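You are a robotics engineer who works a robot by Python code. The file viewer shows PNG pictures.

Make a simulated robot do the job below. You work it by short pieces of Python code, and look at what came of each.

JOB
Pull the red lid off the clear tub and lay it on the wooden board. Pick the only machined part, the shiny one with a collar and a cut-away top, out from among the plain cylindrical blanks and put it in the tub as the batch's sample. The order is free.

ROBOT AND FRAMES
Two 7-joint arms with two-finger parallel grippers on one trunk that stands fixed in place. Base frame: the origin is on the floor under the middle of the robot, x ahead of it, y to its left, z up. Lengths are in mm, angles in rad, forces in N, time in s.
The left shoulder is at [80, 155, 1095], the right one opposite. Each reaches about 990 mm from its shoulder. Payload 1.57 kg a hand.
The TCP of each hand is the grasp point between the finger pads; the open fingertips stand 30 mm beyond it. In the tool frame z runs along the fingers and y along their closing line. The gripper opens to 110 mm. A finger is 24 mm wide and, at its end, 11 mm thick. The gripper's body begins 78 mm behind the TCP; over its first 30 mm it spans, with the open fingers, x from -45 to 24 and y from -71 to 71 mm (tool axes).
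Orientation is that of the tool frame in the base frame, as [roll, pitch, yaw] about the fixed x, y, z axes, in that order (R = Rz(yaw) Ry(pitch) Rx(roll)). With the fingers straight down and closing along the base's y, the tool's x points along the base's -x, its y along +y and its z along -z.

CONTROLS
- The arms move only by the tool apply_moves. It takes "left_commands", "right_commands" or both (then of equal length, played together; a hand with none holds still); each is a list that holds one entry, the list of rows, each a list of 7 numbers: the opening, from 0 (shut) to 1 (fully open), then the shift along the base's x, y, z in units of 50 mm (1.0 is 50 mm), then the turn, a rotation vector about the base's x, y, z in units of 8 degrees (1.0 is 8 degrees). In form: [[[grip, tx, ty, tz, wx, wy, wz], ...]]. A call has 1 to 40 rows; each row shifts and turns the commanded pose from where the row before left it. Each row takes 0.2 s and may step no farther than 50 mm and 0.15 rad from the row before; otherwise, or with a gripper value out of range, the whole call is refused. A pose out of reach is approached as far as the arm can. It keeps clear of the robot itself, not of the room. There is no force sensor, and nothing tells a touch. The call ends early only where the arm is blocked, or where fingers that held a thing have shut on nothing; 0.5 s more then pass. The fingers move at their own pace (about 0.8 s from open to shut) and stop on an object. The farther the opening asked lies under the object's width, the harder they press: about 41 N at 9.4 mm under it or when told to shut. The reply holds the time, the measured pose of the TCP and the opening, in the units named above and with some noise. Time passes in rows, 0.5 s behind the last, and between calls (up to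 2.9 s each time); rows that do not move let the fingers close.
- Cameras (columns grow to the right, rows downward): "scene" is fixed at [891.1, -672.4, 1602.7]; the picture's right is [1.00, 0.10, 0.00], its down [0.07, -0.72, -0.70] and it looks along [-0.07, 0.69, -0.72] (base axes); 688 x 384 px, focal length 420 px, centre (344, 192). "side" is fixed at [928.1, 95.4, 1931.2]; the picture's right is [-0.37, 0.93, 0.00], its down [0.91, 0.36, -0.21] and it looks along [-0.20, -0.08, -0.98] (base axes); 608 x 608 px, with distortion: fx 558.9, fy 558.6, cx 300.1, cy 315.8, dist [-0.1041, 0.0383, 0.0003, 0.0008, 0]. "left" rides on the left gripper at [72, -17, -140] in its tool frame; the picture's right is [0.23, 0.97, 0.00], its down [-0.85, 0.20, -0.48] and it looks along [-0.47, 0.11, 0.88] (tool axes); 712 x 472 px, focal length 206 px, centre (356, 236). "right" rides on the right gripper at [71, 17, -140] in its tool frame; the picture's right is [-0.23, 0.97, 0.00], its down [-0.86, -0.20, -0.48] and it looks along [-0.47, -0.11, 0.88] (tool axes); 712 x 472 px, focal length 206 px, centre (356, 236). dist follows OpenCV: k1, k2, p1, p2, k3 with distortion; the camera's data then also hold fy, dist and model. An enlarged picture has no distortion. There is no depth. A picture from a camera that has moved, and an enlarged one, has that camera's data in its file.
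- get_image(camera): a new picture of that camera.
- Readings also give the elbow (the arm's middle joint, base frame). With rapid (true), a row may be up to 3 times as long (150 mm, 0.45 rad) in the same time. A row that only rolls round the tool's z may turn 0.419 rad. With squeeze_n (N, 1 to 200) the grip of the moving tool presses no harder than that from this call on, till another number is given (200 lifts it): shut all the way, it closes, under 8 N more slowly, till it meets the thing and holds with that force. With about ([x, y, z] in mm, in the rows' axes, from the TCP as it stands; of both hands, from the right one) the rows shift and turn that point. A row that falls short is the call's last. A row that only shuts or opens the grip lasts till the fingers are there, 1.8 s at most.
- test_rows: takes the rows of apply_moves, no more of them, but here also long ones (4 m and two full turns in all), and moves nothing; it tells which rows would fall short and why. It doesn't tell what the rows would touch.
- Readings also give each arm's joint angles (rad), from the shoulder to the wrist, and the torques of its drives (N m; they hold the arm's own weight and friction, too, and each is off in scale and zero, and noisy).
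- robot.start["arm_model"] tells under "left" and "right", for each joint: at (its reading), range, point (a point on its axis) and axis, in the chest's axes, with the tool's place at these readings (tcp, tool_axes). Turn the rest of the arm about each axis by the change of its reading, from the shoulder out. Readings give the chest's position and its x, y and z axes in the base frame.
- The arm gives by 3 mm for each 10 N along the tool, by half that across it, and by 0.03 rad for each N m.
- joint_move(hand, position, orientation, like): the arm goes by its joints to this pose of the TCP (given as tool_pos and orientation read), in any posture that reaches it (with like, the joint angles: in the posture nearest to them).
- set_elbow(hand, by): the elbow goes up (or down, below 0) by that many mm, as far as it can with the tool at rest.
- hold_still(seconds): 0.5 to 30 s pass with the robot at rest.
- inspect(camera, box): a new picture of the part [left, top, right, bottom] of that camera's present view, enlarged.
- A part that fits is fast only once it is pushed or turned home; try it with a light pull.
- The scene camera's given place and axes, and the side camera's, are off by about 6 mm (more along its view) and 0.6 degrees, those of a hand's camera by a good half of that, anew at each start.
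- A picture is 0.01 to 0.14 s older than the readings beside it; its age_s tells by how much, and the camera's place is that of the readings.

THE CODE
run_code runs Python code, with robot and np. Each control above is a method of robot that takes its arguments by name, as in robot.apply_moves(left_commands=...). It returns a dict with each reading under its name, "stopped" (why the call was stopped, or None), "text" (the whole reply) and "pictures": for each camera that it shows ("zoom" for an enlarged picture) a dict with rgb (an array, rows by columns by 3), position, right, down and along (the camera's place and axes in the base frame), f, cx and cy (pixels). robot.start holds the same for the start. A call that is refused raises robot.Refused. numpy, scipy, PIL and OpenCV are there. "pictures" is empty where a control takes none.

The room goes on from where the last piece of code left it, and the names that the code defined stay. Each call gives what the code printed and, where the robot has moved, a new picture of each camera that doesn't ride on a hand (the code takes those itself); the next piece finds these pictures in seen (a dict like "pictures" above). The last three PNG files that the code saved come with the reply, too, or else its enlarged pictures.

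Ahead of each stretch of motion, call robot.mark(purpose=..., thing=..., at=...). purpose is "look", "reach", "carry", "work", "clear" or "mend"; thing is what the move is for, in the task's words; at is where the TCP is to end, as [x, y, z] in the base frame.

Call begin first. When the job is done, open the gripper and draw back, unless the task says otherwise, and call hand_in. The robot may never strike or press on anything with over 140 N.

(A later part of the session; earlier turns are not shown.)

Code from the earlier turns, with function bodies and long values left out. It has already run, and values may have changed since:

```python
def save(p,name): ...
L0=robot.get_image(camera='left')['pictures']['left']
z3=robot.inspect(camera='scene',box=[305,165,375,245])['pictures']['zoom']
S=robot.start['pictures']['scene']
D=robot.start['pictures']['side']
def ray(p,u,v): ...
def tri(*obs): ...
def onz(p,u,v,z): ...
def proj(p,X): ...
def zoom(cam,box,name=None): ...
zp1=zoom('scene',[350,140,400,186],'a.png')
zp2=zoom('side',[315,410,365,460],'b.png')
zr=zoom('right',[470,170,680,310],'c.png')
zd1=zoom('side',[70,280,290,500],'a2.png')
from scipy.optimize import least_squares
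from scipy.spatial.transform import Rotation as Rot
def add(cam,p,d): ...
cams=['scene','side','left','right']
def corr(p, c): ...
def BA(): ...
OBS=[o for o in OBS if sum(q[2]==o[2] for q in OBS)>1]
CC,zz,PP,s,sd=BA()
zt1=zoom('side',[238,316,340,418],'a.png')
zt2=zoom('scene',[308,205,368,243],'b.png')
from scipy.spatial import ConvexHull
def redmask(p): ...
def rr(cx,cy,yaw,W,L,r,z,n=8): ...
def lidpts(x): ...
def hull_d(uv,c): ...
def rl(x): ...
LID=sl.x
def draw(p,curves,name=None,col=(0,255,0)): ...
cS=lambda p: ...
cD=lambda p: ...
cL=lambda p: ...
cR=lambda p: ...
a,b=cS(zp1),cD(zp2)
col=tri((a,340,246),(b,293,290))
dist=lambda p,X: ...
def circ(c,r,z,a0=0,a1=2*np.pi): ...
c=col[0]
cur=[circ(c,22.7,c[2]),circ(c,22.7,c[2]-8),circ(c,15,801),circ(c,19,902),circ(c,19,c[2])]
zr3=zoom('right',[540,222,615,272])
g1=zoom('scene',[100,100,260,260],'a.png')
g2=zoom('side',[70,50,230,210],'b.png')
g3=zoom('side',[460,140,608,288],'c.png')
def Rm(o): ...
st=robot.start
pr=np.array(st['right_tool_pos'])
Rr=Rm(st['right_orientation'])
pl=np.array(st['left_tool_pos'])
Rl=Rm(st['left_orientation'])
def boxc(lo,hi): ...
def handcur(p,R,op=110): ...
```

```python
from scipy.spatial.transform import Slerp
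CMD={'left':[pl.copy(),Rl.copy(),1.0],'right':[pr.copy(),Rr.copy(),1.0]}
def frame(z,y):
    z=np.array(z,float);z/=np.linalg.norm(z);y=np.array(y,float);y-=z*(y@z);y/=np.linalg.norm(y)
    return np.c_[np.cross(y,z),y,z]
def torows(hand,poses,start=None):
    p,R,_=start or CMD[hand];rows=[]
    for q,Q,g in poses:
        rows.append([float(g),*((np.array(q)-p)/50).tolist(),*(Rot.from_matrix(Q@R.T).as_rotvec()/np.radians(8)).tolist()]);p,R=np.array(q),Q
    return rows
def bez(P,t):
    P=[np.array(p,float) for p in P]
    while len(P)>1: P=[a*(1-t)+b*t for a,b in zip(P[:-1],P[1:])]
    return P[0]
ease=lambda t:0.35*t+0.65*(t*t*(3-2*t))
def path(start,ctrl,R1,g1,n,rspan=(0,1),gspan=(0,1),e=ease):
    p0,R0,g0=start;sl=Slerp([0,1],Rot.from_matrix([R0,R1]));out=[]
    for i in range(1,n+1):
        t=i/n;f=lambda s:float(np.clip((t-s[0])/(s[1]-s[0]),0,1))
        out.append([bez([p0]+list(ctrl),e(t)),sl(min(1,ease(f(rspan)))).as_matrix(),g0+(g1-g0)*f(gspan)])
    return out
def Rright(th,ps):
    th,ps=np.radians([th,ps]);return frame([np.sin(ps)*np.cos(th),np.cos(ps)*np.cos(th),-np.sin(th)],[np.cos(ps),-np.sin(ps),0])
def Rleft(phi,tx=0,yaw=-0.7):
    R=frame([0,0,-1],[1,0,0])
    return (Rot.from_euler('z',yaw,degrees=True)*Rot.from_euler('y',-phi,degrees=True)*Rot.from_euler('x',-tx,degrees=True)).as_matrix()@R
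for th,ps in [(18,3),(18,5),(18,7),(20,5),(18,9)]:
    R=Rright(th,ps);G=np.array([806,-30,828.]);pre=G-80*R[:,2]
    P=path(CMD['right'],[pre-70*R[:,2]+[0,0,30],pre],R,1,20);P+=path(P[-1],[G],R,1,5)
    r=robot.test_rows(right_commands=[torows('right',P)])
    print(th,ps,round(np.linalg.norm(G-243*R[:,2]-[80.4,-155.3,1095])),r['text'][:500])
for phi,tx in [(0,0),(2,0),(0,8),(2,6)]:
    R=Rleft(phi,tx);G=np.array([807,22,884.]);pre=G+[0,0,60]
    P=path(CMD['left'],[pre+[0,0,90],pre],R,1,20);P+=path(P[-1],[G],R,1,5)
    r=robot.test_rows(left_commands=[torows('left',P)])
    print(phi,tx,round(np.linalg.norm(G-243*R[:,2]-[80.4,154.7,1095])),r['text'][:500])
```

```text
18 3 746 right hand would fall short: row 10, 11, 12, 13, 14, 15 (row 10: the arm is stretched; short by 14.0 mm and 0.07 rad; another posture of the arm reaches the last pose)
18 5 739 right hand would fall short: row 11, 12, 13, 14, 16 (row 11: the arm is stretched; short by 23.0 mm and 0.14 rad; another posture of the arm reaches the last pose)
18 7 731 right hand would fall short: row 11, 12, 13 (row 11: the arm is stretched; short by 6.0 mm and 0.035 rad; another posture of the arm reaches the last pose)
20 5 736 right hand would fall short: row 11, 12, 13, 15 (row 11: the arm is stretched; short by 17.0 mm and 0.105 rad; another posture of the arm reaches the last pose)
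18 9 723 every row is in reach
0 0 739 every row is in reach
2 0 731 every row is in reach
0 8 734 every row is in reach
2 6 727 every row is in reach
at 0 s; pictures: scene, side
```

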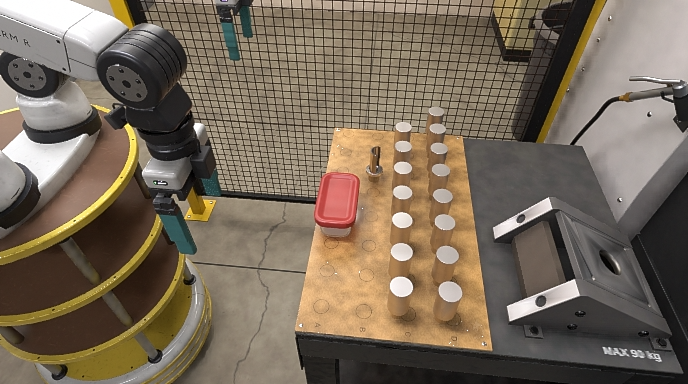

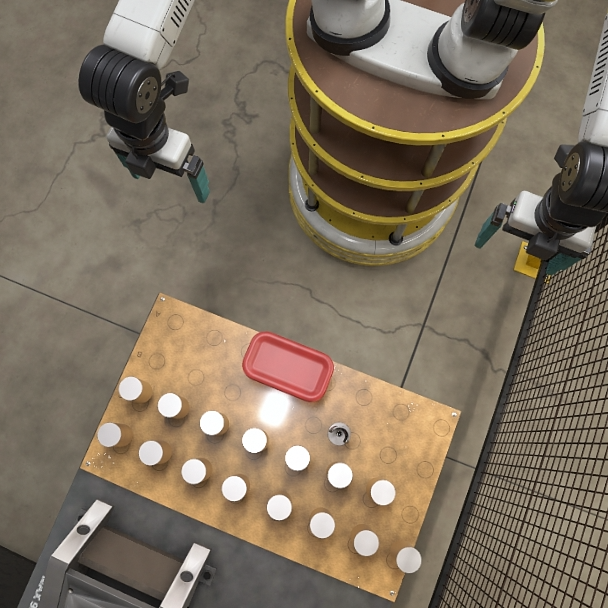

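```python
SH={'left':np.array([80.4,154.7,1095]),'right':np.array([80.4,-155.3,1095])}
def wd(h,P): return [int(np.linalg.norm(p-243*R[:,2]-SH[h])) for p,R,g in P]
def steps(rows): a=np.array(rows);return (np.linalg.norm(a[:,1:4],axis=1)*50).max().round(1),(np.linalg.norm(a[:,4:],axis=1)*np.radians(8)).max().round(3)
RG=Rright(17,7);GR=np.array([805,-30,827.]);RPre=Rright(19,9);preR=GR-72*RG[:,2]+[0,0,3]
PR=path(CMD['right'],[[715,-215,965],[785,-160,875],preR],RPre,1,17)
LG=Rleft(2,0);GL=np.array([806,22,884.]);preL=GL-55*LG[:,2]
PL=path(CMD['left'],[[660,150,1085],preL+[-5,5,70],preL],LG,1,17)
print(wd('right',PR),wd('left',PL),steps(torows('right',PR)),steps(torows('left',PL)))
PR2=PR+path(PR[-1],[GR],RG,1,6);PL2=PL+path(PL[-1],[GL],LG,1,6)
print(wd('right',PR2)[-6:],wd('left',PL2)[-6:])
print([round(min(c[:,2].min() for c in handcur(p,R))) for p,R,g in PR2])
print(robot.test_rows(left_commands=[torows('left',PL2)],right_commands=[torows('right',PR2)])['text'])
```

```text
[618, 629, 643, 659, 676, 693, 709, 723, 734, 742, 745, 745, 742, 737, 731, 725, 720] [547, 553, 563, 575, 591, 609, 629, 649, 669, 687, 702, 714, 723, 729, 731, 732, 732] (np.float64(31.2), np.float64(0.158)) (np.float64(40.4), np.float64(0.123))
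[721, 722, 724, 727, 729, 731] [732, 731, 730, 730, 730, 729]
[1068, 1049, 1025, 999, 972, 945, 920, 897, 877, 861, 849, 840, 834, 831, 830, 830, 830, 827, 823, 818, 813, 809, 807]
every row is in reach
at 0 s; pictures: scene, side
```

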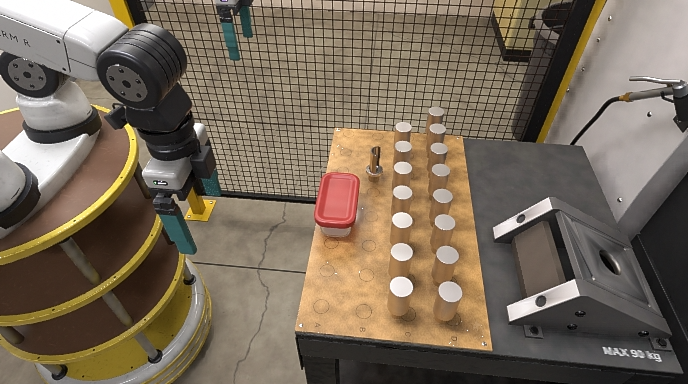

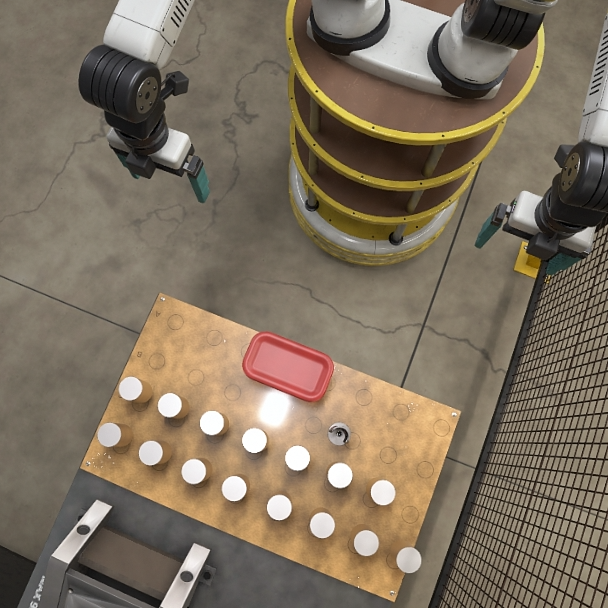

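```python
def go(left=None,right=None,**kw):
    a={}
    if left is not None: a['left_commands']=[torows('left',left)]
    if right is not None: a['right_commands']=[torows('right',right)]
    r=robot.apply_moves(**a,**kw)
    if left is not None: CMD['left']=[np.array(left[-1][0]),left[-1][1],left[-1][2]]
    if right is not None: CMD['right']=[np.array(right[-1][0]),right[-1][1],right[-1][2]]
    print('stopped',r['stopped'],'t',r['time_s'])
    for h in ('left','right'):
        print(h,r[h+'_tool_pos'],'err',(np.array(r[h+'_tool_pos'])-CMD[h][0]).round(1),np.degrees(Rot.from_matrix(Rm(r[h+'_orientation'])@CMD[h][1].T).as_rotvec()).round(2),'open',r[h+'_opening'],'\n   q',r[h+'_joint angles'],'tau',r[h+'_joint torques'],'elbow',r[h+'_elbow'])
    return r
PR=path(CMD['right'],[[660,-215,1000],[765,-160,885],preR],RPre,1,19)
PL=path(CMD['left'],[[655,150,1085],preL+[-12,5,70],preL],LG,1,19)
print(wd('right',PR),wd('left',PL),steps(torows('right',PR)),steps(torows('left',PL)))
t=robot.test_rows(left_commands=[torows('left',PL+path(PL[-1],[GL],LG,1,6))],right_commands=[torows('right',PR+path(PR[-1],[GR],RG,1,6))])['text'];print(t)
if 'every row' in t and max(wd('right',PR))<735:
    robot.mark(purpose='reach',thing='clear tub (right hand) and its red lid (left hand)',at=GR.tolist())
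    r1=go(PL,PR)
    L1=robot.get_image(camera='left')['pictures']['left']; R1=robot.get_image(camera='right')['pictures']['right']
    save(L1,'l.png'); save(R1,'r.png')
```

```text
[615, 621, 629, 638, 649, 660, 673, 685, 697, 708, 717, 724, 728, 731, 730, 729, 726, 723, 720] [546, 551, 558, 568, 580, 594, 610, 628, 646, 663, 680, 694, 707, 716, 723, 728, 731, 732, 732] (np.float64(27.3), np.float64(0.141)) (np.float64(35.8), np.float64(0.11))
every row is in reach
stopped None t 4.8
left [803.3, 21.3, 939.2] err [-0.8 -0.7  0.2] [ 0.05 -0.21 -0.09] open 110.0 
   q [-0.113, 1.19, 0.307, 0.637, -0.463, 1.353, -1.253] tau [-6.15, -27.22, 3.9, -5.1, 0.05, 0.07, -0.14] elbow [456.4, 119.2, 1215.4]
right [797.5, -99.1, 850.6] err [ 0.9 -0.8 -0.5] [-0.11  0.12  0.26] open 110.0 
   q [0.349, 1.408, 0.199, 0.756, 0.908, 1.326, 1.012] tau [-2.84, -30.13, 5.23, -2.82, 0.9, 0.52, -0.05] elbow [453.4, -284.9, 1102.4]
at 5 s; pictures: scene, side, l.png, r.png
```

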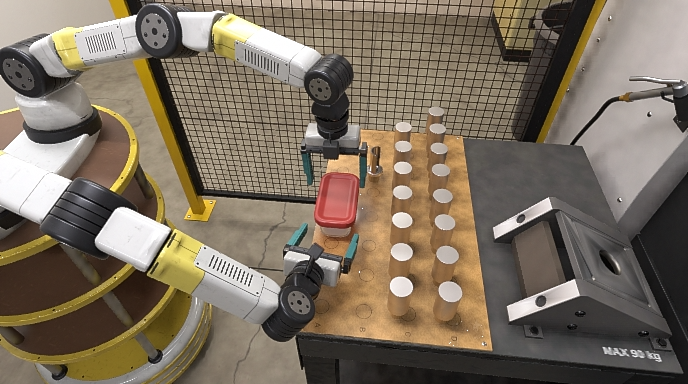

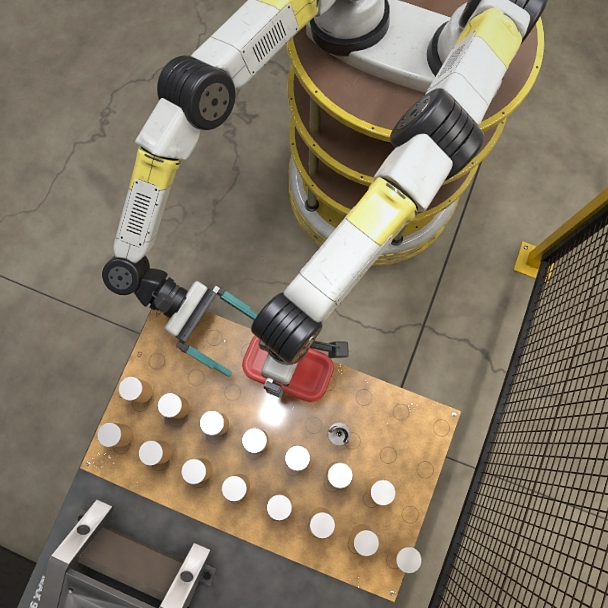

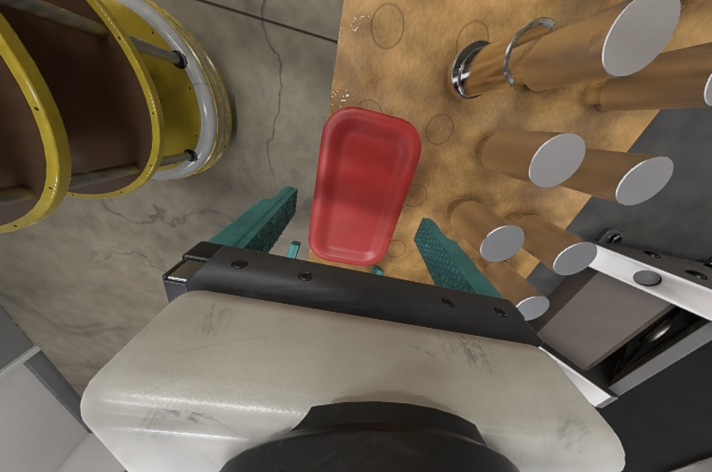

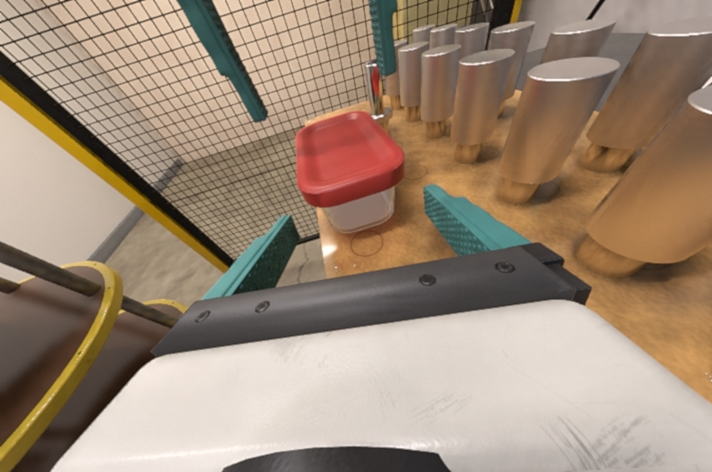

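```python
l1a=zoom('left',[300,0,540,160],'a.png')
l1b=zoom('left',[390,110,690,310],'b.png')
r1a=zoom('right',[240,100,480,260],'c.png')
for n,p,c in (('l1a',l1a,cL),('l1b',l1b,cL),('r1a',r1a,cR)):
    print(n,{k:proj(c(p),X)[0].round(0).tolist() for k,X in PP.items() if (0<proj(c(p),X)[0]).all() and (proj(c(p),X)[0]<[712,472]).all()})
```

```text
l1a {'A6': [249.0, 81.0], 'B5': [404.0, 384.0]}
l1b {'B3': [8.0, 327.0], 'B5': [111.0, 48.0], 'C4': [255.0, 317.0], 'C5': [381.0, 125.0], 'D5': [584.0, 173.0]}
r1a {'A6': [275.0, 140.0], 'A7': [261.0, 97.0], 'A8': [249.0, 60.0], 'B3': [617.0, 351.0], 'B5': [450.0, 145.0], 'B7': [378.0, 56.0], 'B8': [354.0, 27.0], 'k01': [195.0, 67.0]}
at 5 s; pictures: a.png, b.png, c.png
```

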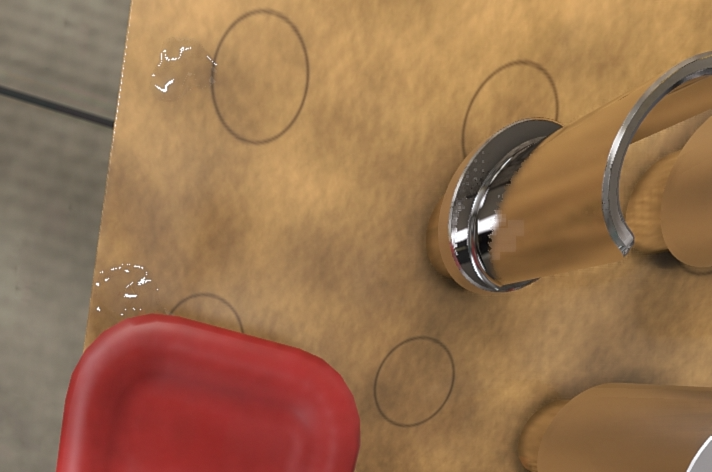

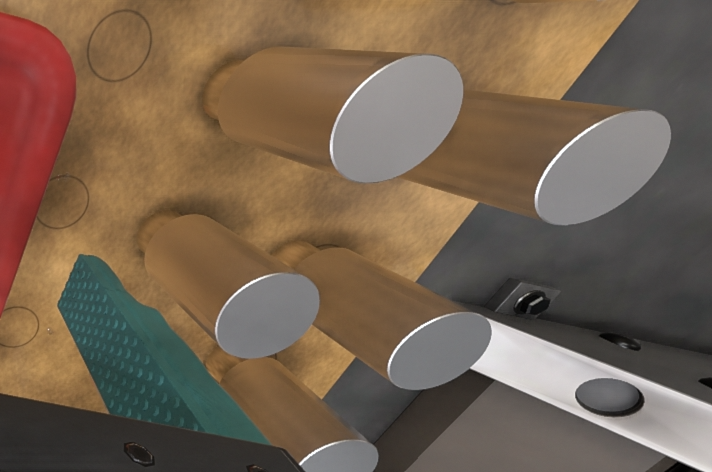

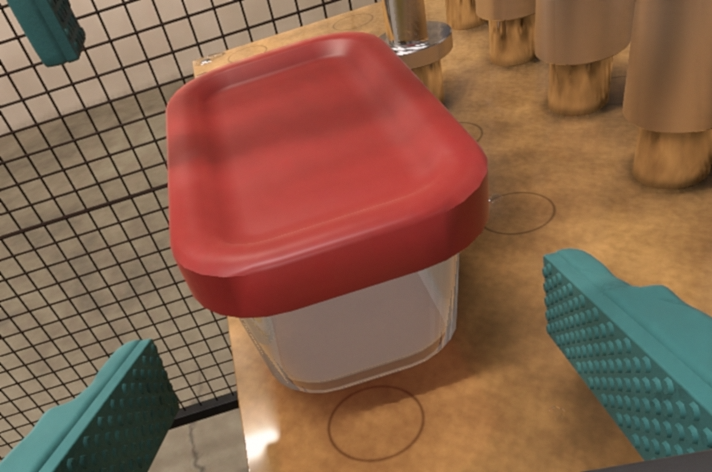

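```python
r1b=zoom('right',[390,0,640,166],'a2.png')
l1c=zoom('left',[240,95,500,280],'b2.png')
s1=zoom('scene',[270,140,400,280])
pl1,Rl1=np.array(r1['left_tool_pos']),Rm(r1['left_orientation']);pr1,Rr1=np.array(r1['right_tool_pos']),Rm(r1['right_orientation'])
draw(cS(s1),handcur(pl1,Rl1)[:12]+handcur(pr1,Rr1)[:12],'c2.png')
for n,p,c in (('r1b',r1b,cR),('l1c',l1c,cL)):
    print(n,{k:proj(c(p),X)[0].round(0).tolist() for k,X in PP.items() if (0<proj(c(p),X)[0]).all() and (proj(c(p),X)[0]<[712,472]).all()})
```

```text
r1b {'B5': [6.0, 424.0], 'C4': [266.0, 176.0], 'C5': [141.0, 154.0], 'C6': [65.0, 141.0], 'C7': [12.0, 133.0], 'D5': [345.0, 87.0], 'D6': [231.0, 86.0], 'D7': [152.0, 86.0], 'D8': [96.0, 86.0], 'k11': [186.0, 212.0]}
l1c {'A2': [254.0, 466.0], 'B3': [413.0, 392.0], 'B5': [525.0, 90.0], 'C4': [680.0, 381.0]}
at 5 s; pictures: a2.png, b2.png, c2.png
```

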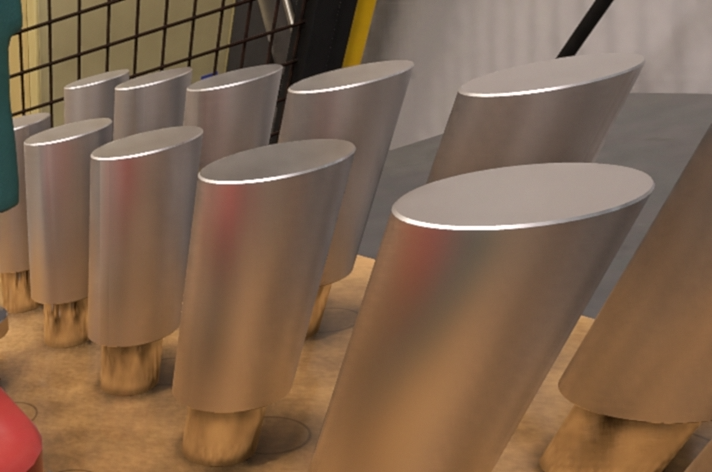

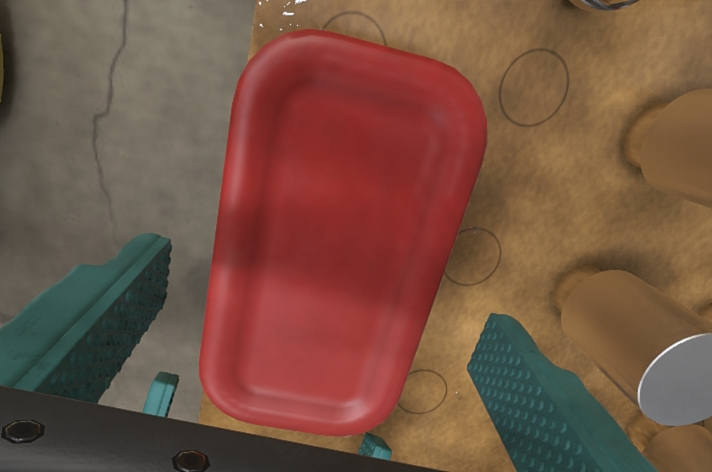

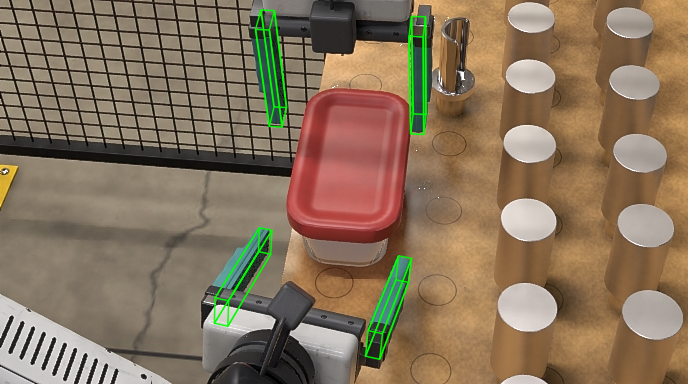

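```python
add('left',l1a,dict(A6=(260.5,76),B5=(414.5,381.5)))
add('left',l1b,dict(B5=(119.5,45.5),C5=(397,118.5),D5=(603,167.5),C4=(267.5,315.5),D4=(439.5,351)))
add('side',zd1,dict(D4=(456,567.5),C3=(397,388)))
add('right',r1a,dict(A3=(376.5,423),k01=(193,62)))
add('right',r1b,dict(C4=(277,161.5),C5=(147,143),C6=(68,131.5),D5=(351,77),D6=(234.5,78),D7=(153.5,78.5),D8=(97,79.5),C3=(523,196.5),D4=(551.5,74.5)))
FT=[('left',l1c,pl1,Rl1,[((1,-1),(170,239)),((-1,-1),(166,302)),((1,1),(492,314)),((-1,1),(468,366))]),
    ('right',r1a,pr1,Rr1,[((1,-1),(152,340)),((-1,-1),(178,408)),((1,1),(545,257)),((-1,1),(546,330))])]
tt=np.linspace(0,2*np.pi,48,endpoint=False);UC=np.c_[np.cos(tt),np.sin(tt),0*tt]
key=lambda p:tuple(np.round(np.array(p['position'])/20).astype(int))
def BA2():
    names=sorted({o[2] for o in OBS})
    X0=np.array([tri(*[(o[1],*o[3]) for o in OBS if o[2]==n])[0] for n in names])
    poses=sorted({key(o[1]) for o in OBS if o[0] in('left','right')});n0=29+6*len(poses)
    def un(x): return {c:x[6*i:6*i+6] for i,c in enumerate(cams)},{k:x[29+6*i:35+6*i] for i,k in enumerate(poses)},dict(zip(names,x[n0:].reshape(-1,3)))
    def res(x):
        C,E,P=un(x); zb,zt,fa,fb,fc=x[24:29]
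        r=[];cache={}
        for cam,p,k,uv in OBS:
            if id(p) not in cache: cache[id(p)]=corr(p,C[cam]+E.get(key(p),0))
            if k[0]=='k': q=proj(cache[id(p)],P[k])[0]
            else:
                q=proj(cache[id(p)],P[k]+UC*(16.7 if k[0] in 'AB' else 22.5));q=(q.min(0)+q.max(0))/2
            r+=list((q-uv)/0.7)
        for cam,p,pp,RR,ff in FT:
            for (sx,sy),uv in ff: r+=list((proj(corr(p,C[cam]),pp+RR@[sx*fa,sy*fc,fb])[0]-uv)/2.0)
        r+=[(fa-11)/1.5,(fb-29.5)/1,(fc-55.3)/.5]
        for c in cams:
            s=1 if c in('scene','side') else .55
            r+=list(C[c][:3]/(np.array([3.5,3.5,7])*s))+list(C[c][3:]/(np.radians(.4)*s))
        for e in E.values(): r+=list(e[:3]/.7)+list(e[3:]/.003)
        for n in names:
            if n[0] in 'ABk': r.append((P[n][2]-zb)/.3)
            if n[0] in 'CD': r.append((P[n][2]-zt)/.4)
        return np.array(r)
    s=least_squares(res,np.r_[np.zeros(24),800,900,11,29.5,55,np.zeros(6*len(poses)),X0.ravel()],x_scale='jac')
    return (*un(s.x),s,np.sqrt(np.diag(np.linalg.inv(s.jac.T@s.jac))))
CC,EE,PP,s,sd=BA2()
print(s.x[24:29].round(1),sd[24:29].round(1),sd[-3:].round(1),np.sqrt(np.mean(s.fun**2)),np.abs(s.fun).max())
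for c in cams: print(c,CC[c][:3].round(1),np.degrees(CC[c][3:]).round(2))
for k,e in EE.items(): print(e[:3].round(1),np.degrees(e[3:]).round(2))
print({n:PP[n].round(1).tolist() for n in ('A3','A6','B5','C5','C6','k00','k01')})
cL=lambda p:corr(p,CC['left']+EE.get(key(p),0)); cR=lambda p:corr(p,CC['right']+EE.get(key(p),0))
def hullpts(c,step=8):
    h=c[ConvexHull(c).vertices];o=[]
    for a,b in zip(h,np.roll(h,-1,0)):
        n=max(1,int(np.linalg.norm(b-a)/step));o+=[a+(b-a)*i/n for i in range(n)]
    return np.array(o)+.5
views=[(c(p),hullpts(redmask(p)[1])) for c,p in[(cD,zt1),(cS,z3),(cL,l1c),(cR,r1a)]]
sl=least_squares(rl,LID,loss='soft_l1',x_scale=[1,1,.01,1,1,1,1,1]);LID=sl.x
np.set_printoptions(suppress=True);print(LID.round(3),np.sqrt(np.mean(sl.fun**2)))
cx,cy,yaw,W,L,r,z0,z1=LID
cur=[rr(cx,cy,yaw,W,L,r,z0),rr(cx,cy,yaw,W,L,r,z1-3),rr(cx,cy,yaw,72,144,18,s.x[24]+4)]
draw(cR(r1a),cur,'a.png');draw(cL(l1c),cur,'b.png');draw(cS(zt2),cur,'c.png')
```

```text
[800.8 901.8  11.1  29.4  56. ] [1.  0.9 0.2 0.8 0.3] [1.5 1.5 1. ] 0.5230129219137897 2.5786926586911485
scene [ 2.2 -1.6  2.8] [-0.11 -0.18 -0.2 ]
side [ 0.1 -1.7  1. ] [ 0.21 -0.15  0.3 ]
left [-3.8  1.1  1.7] [-0.07 -0.13 -0.17]
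right [-1.6  3.1  9.9] [ 0.11 -0.04 -0.37]
[0.2 0.  0. ] [-0.05  0.11 -0.04]
[ 0.  -0.7  0.2] [ 0.21 -0.04 -0.19]
[ 0.5  0.3 -0. ] [-0.04  0.06  0.02]
[-0.1 -0.  -0.3] [ 0.08  0.02 -0.02]
{'A3': [802.8, -70.2, 800.8], 'A6': [803.8, 179.8, 801.0], 'B5': [892.4, 105.9, 800.8], 'C5': [960.4, 99.1, 901.9], 'C6': [960.9, 181.0, 902.0], 'k00': [755.6, -294.9, 800.5], 'k01': [759.3, 372.6, 800.7]}
[807.718  18.815  -0.005  97.921 169.826  30.495 851.735 868.96 ] 1.28070973240565
at 5 s; pictures: a.png, b.png, c.png
```

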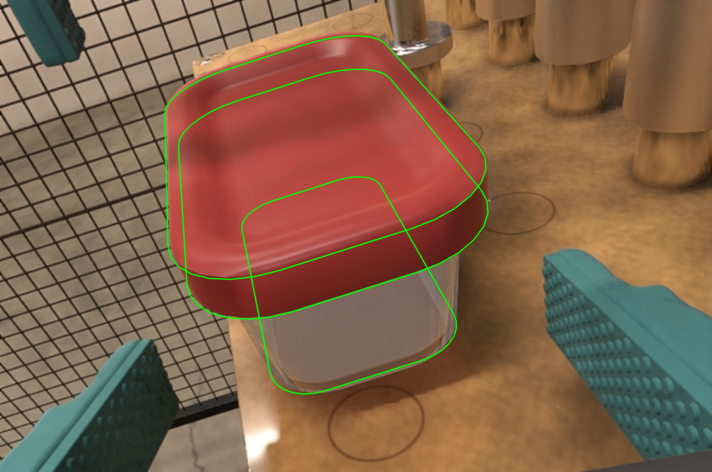

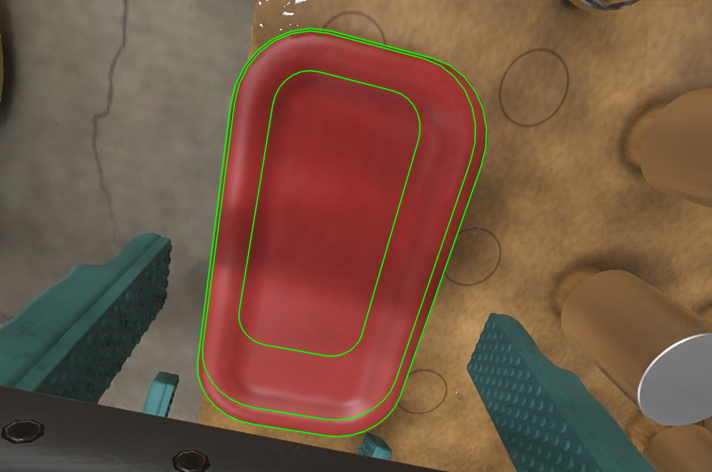

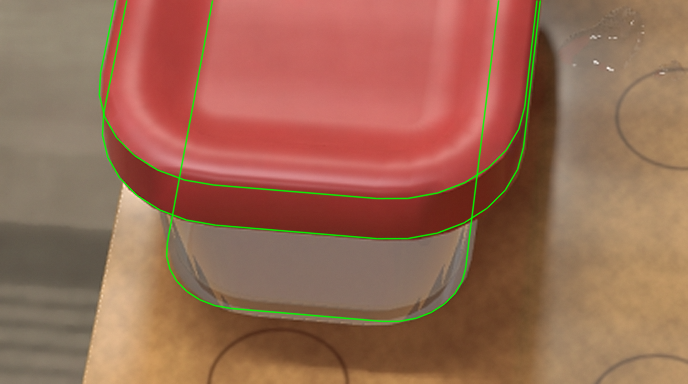

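```python
RG=Rright(17,6);GR=np.array([806.2,-29,826.5])
P=path(CMD['right'],[GR],RG,1,7)
P+=[[GR,RG,0.0]]
print(wd('right',P),robot.test_rows(right_commands=[torows('right',P)])['text'])
robot.mark(purpose='reach',thing='clear tub',at=GR.tolist())
r2=go(right=P)
l2=zoom('left',[240,95,500,280]); r2a=zoom('right',[230,90,510,290])
draw(cL(l2),cur,'a.png');draw(cR(r2a),cur,'b.png');
```

```text
[721, 723, 725, 728, 731, 734, 736, 736] every row is in reach
stopped None t 7.8
left [803.2, 21.3, 939.0] err [-0.9 -0.7  0. ] [ 0.06 -0.1  -0.21] open 110.0 
   q [-0.113, 1.192, 0.307, 0.634, -0.463, 1.354, -1.253] tau [-6.05, -27.38, 3.77, -5.07, -0.06, -0.03, -0.07] elbow [453.5, 119.6, 1214.5]
right [807.0, -30.5, 826.9] err [ 0.8 -1.5  0.4] [ 0.08  0.27 -0.13] open 80.9 
   q [0.248, 1.557, 0.225, 0.555, 0.909, 1.349, 1.072] tau [-3.06, -28.49, 4.29, -3.11, 0.69, 0.26, 0.07] elbow [461.7, -236.0, 1049.0]
at 8 s; pictures: scene, side, a.png, b.png
```

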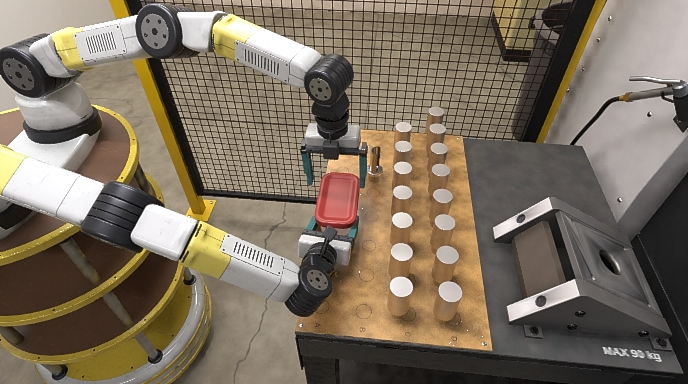

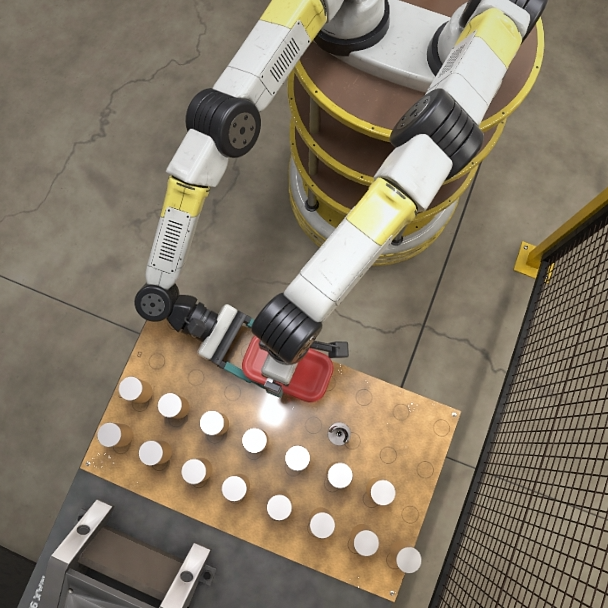

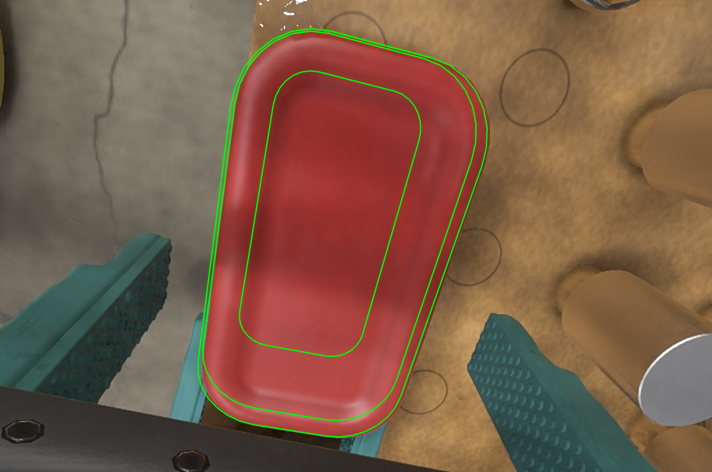

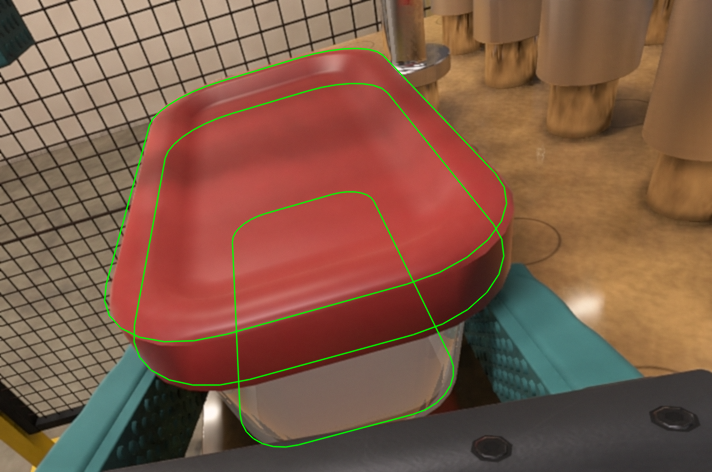

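```python
LG=Rleft(1.3,0,-0.3);GL=np.array([807.4,16,882.2])
P=path(CMD['left'],[GL+[-1,1,30],GL],LG,1,7)
P+=[[GL,LG,0.0]]
t=robot.test_rows(left_commands=[torows('left',P)])['text'];print(wd('left',P),t)
if 'every row' in t:
    robot.mark(purpose='reach',thing='red lid',at=GL.tolist())
    r3=go(left=P)
    l3=zoom('left',[220,90,520,310],'a.png'); r3a=zoom('right',[230,90,510,290],'b.png'); s3=zoom('scene',[290,160,390,260],'c.png')
```

```text
[732, 733, 733, 734, 734, 735, 735, 735] every row is in reach
stopped None t 10.7
left [807.1, 16.2, 882.7] err [-0.3  0.2  0.5] [-0.4  -0.11  0.03] open 97.1 
   q [-0.112, 1.285, 0.298, 0.599, -0.459, 1.302, -1.248] tau [-6.3, -26.07, 3.81, -4.27, 0.29, 0.85, -0.08] elbow [463.1, 115.7, 1177.6]
right [807.6, -28.0, 826.5] err [1.4 1.  0. ] [0.09 0.37 0.26] open 80.9 
   q [0.248, 1.56, 0.225, 0.548, 0.908, 1.354, 1.075] tau [-2.43, -29.03, 4.56, -3.78, 0.82, -0.26, 0.06] elbow [462.8, -235.9, 1050.5]
at 11 s; pictures: scene, side, a.png, b.png, c.png
```

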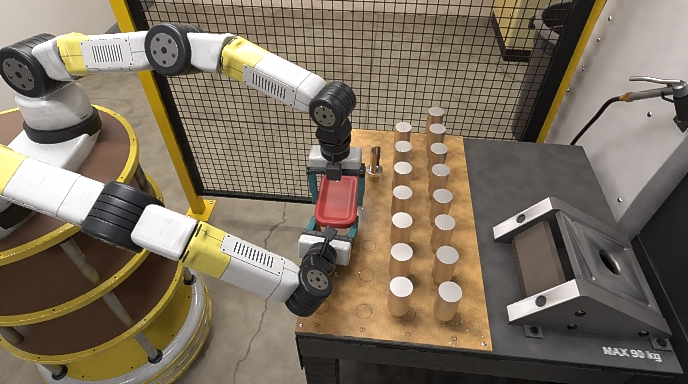

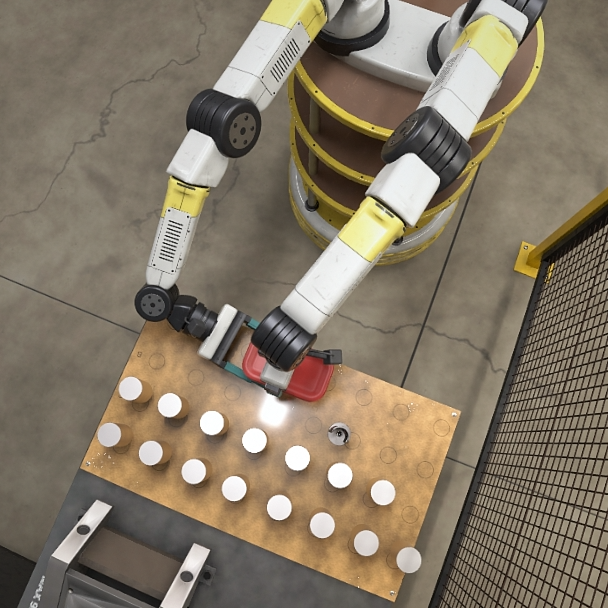

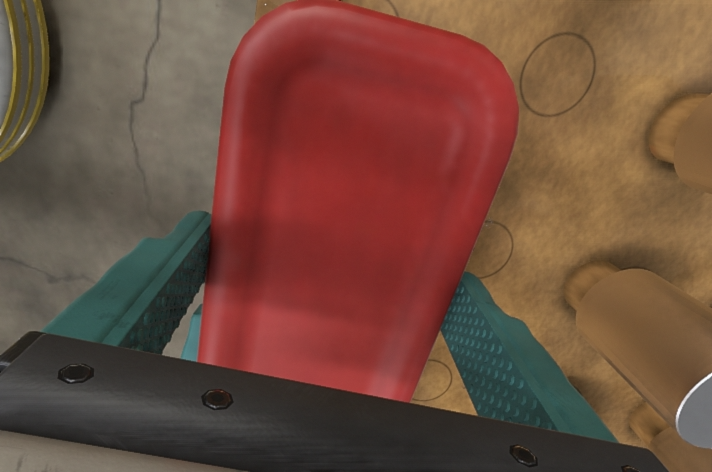

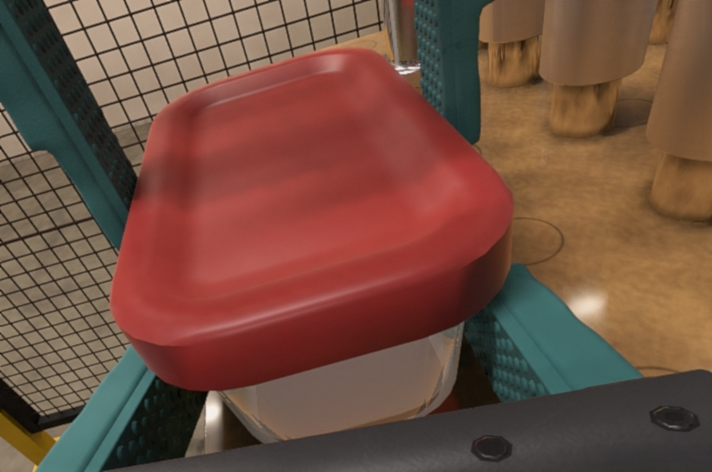

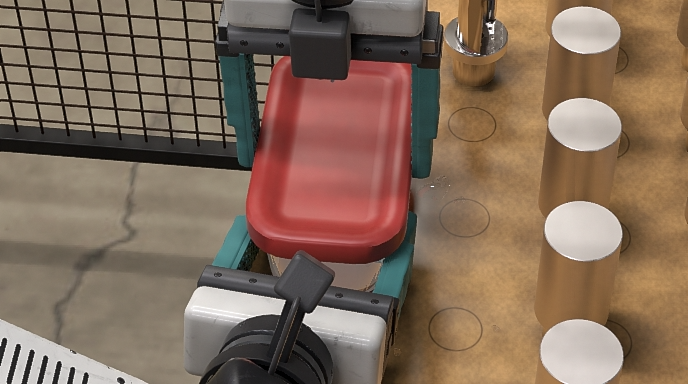

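```python
P=[[GL+[0,0,d],LG,0.0] for d in (2,4.5,7,10,13,16,19.5,23,26)]
robot.mark(purpose='work',thing='red lid',at=P[-1][0].tolist())
r4=go(left=P)
l4=zoom('left',[220,90,520,310],'a.png'); r4a=zoom('right',[210,60,530,290],'b.png'); s4=zoom('scene',[290,160,390,260],'c.png')
```

```text
stopped None t 12.8
left [806.1, 16.8, 909.3] err [-1.3  0.8  1.1] [-0.29  0.06 -0.03] open 97.1 
   q [-0.119, 1.257, 0.3, 0.581, -0.452, 1.349, -1.255] tau [-6.32, -28.21, 3.65, -4.69, -0.05, 0.09, -0.03] elbow [458.4, 111.6, 1189.8]
right [807.0, -28.2, 826.1] err [ 0.8  0.8 -0.4] [ 0.19  0.24 -0.07] open 80.9 
   q [0.25, 1.557, 0.227, 0.555, 0.909, 1.349, 1.072] tau [-2.31, -28.27, 4.14, -2.96, 0.4, 0.19, 0.03] elbow [463.9, -234.9, 1048.4]
at 13 s; pictures: scene, side, a.png, b.png, c.png
```

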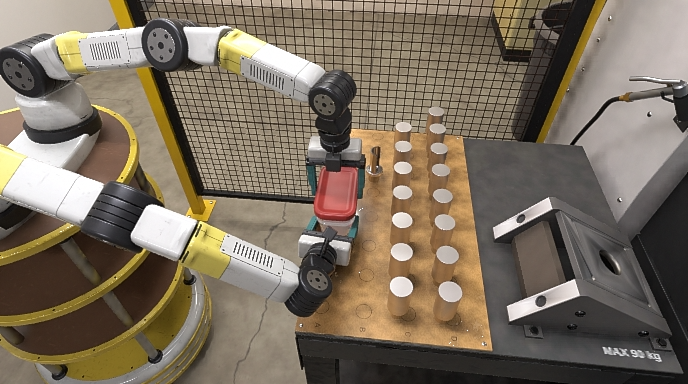

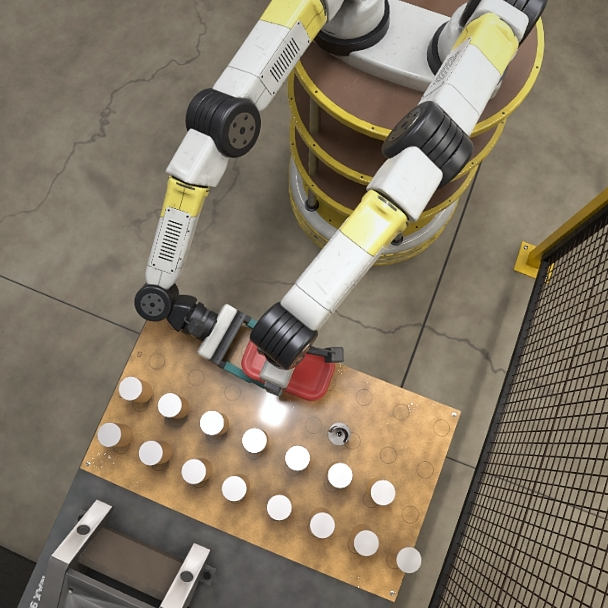

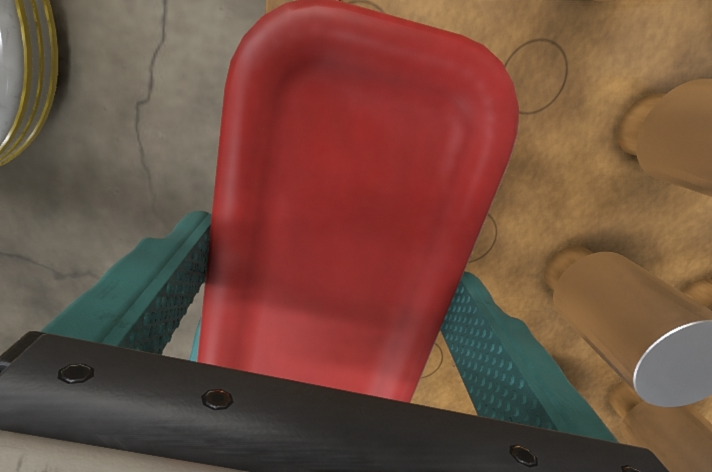

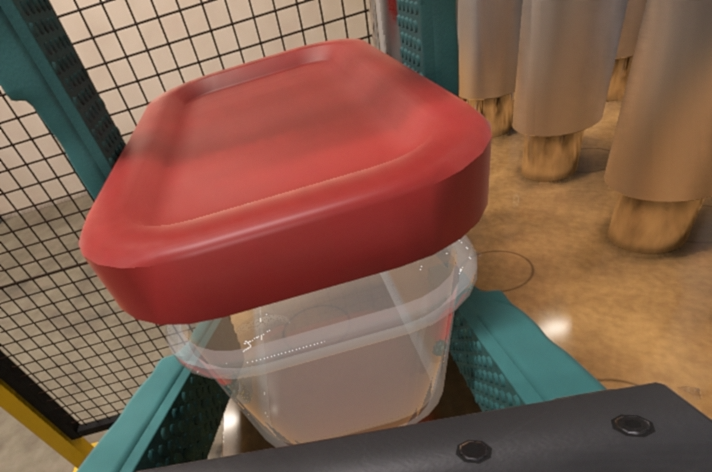

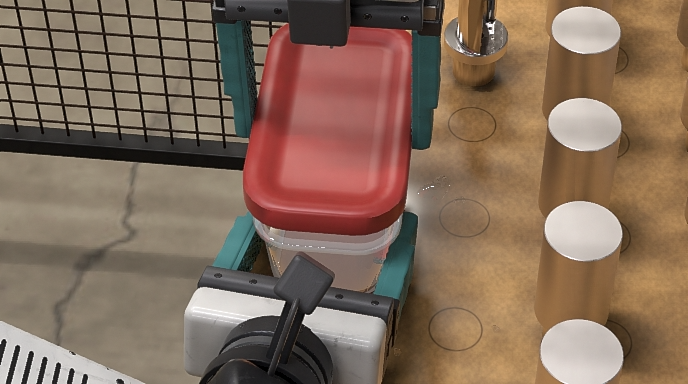

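```python
from scipy.interpolate import CubicSpline
def spath(start,wps,R1,g1,n,rspan=(0,1),gspan=(0,1),e=ease):
    p0,R0,g0=start;W=np.array([p0]+list(wps),float);s=np.r_[0,np.cumsum(np.linalg.norm(np.diff(W,axis=0),axis=1))]
    cs=CubicSpline(s/s[-1],W,bc_type='natural');out=path(start,[W[-1]],R1,g1,n,rspan,gspan,e)
    for i in range(n): out[i][0]=cs(e((i+1)/n))
    return out
soft=lambda t:0.1*t+0.9*(t*t*(3-2*t))
DL=np.array([814,261,830.9])
P=spath(CMD['left'],[[804,50,944],[801,135,958],[806,222,935],[813,258,875],DL],LG,0,18,e=soft)
print(np.array([p[0] for p in P]).round(0).tolist())
t=robot.test_rows(left_commands=[torows('left',P)])['text'];print(wd('left',P),steps(torows('left',P)),t)
if 'every row' in t:
    robot.mark(purpose='carry',thing='red lid',at=DL.tolist())
    r5=go(left=P)
    l5=zoom('left',[220,90,520,310],'a.png'); d5=zoom('side',[230,320,370,460],'b.png'); s5=zoom('scene',[305,110,405,190],'c.png')
```

```text
[[807.0, 19.0, 912.0], [806.0, 25.0, 920.0], [805.0, 34.0, 931.0], [804.0, 47.0, 942.0], [803.0, 65.0, 952.0], [802.0, 88.0, 957.0], [801.0, 114.0, 959.0], [801.0, 143.0, 958.0], [802.0, 171.0, 955.0], [803.0, 198.0, 948.0], [806.0, 221.0, 936.0], [809.0, 238.0, 918.0], [811.0, 251.0, 897.0], [813.0, 258.0, 877.0], [814.0, 260.0, 859.0], [814.0, 261.0, 845.0], [814.0, 261.0, 836.0], [814.0, 261.0, 831.0]]
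[736, 735, 733, 731, 729, 726, 724, 722, 723, 725, 727, 730, 732, 734, 735, 735, 735, 736] (np.float64(28.7), np.float64(0.0)) every row is in reach
stopped None t 17.4
left [813.7, 262.2, 833.3] err [-0.3  1.2  2.4] [-0.34 -0.11  0.14] open 97.1 
   q [0.227, 1.299, 0.278, 0.595, -0.44, 1.232, -1.592] tau [-6.78, -26.78, 3.82, -3.97, 0.15, 0.14, -0.19] elbow [460.1, 244.1, 1151.6]
right [806.9, -28.2, 826.1] err [ 0.7  0.8 -0.4] [ 0.2   0.24 -0.12] open 80.9 
   q [0.25, 1.557, 0.227, 0.555, 0.909, 1.349, 1.072] tau [-3.46, -27.79, 4.18, -2.6, 0.37, 0.39, 0.03] elbow [463.9, -234.9, 1048.4]
at 17 s; pictures: scene, side, a.png, b.png, c.png
```

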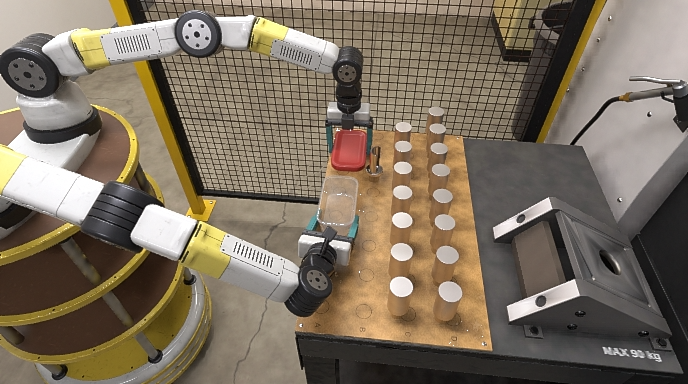

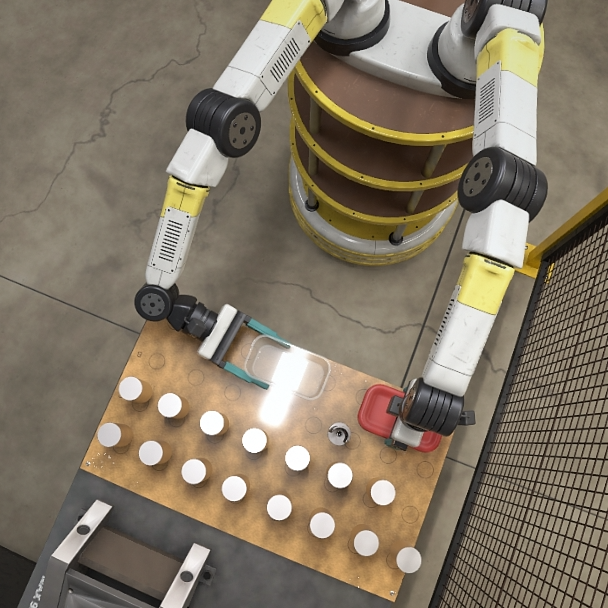

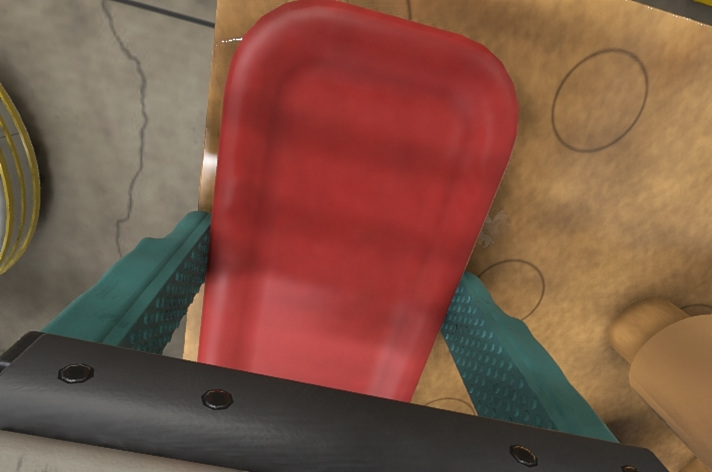

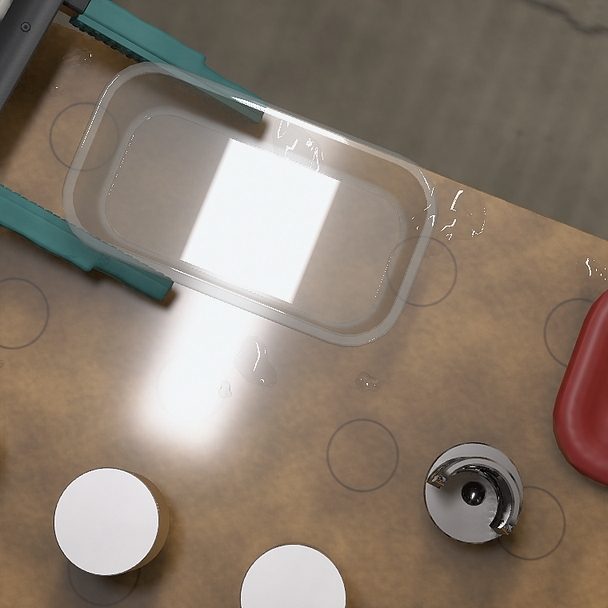

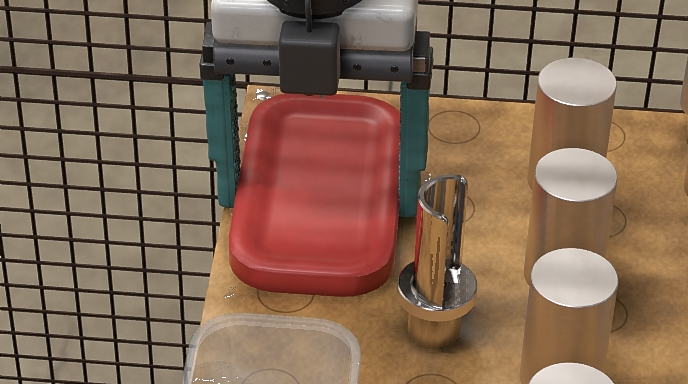

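```python
a,b=cS(zp1),cD(zp2)
print('collar',tri((a,340,246),(b,293,290)))
e1=tri((a,353,131),(b,203,256),(cL(l1a),626,244));e2=tri((a,386,63),(b,387,388));print(e1,e2)
print([onz(b,*uv,900).round(1).tolist() for uv in [(193,255),(290,208),(350,225),(396,400)]], onz(b,163,262,836).round(1),onz(b,337,380,836).round(1))
d5c=cD(d5);TUB=(808,19.3,-0.008)
draw(d5c,[rr(*TUB,92,164,27,866),rr(*TUB,80,152,21,866),rr(*TUB,64,134,15,806)],'a.png')
r5a=zoom('right',[210,60,530,290]);draw(cR(r5a),[rr(*TUB,92,164,27,866),rr(*TUB,80,152,21,866),rr(*TUB,64,134,15,806)],'b.png')
l5b=robot.get_image(camera='left')['pictures']['left'];save(l5b,'c.png')
def handpts(p,R,g):
    op=110*g;Q=[]
    for s in(1,-1):
        for z in np.linspace(-78,30,19):
            th=11 if z>-5 else 17
            for x in(-12,0,12):
                for y in(0,th): Q.append([x,s*(op/2+y),z])
    for x in(-45,-24,0,24):
        for y in np.linspace(-71,71,9): Q.append([x,y,-78])
    return np.array(Q)@R.T+p
def dcyl(Q,c,r,zt): return np.hypot(np.maximum(np.linalg.norm(Q[:,:2]-c[:2],axis=1)-r,0),np.maximum(Q[:,2]-zt,0)).min()
def dbox(Q,c,h,zt): return np.linalg.norm(np.c_[np.maximum(np.abs(Q[:,:2]-c)-h,0),np.maximum(Q[:,2]-zt,0)],axis=1).min()
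```

```text
collar (array([890.9, 157.4, 835.3]), [0.2, 0.2])
(array([892.7, 139.8, 899. ]), [0.3, 0.6, 0.5]) (array([901.2, 171.9, 900. ]), [0.0, 0.0])
[[893.5, 137.8, 900.0], [881.7, 149.0, 900.0], [880.7, 158.4, 900.0], [902.3, 173.8, 900.0]] [894.3 136.4 836. ] [901.4 168.9 836. ]
at 17 s; pictures: a.png, b.png, c.png
```

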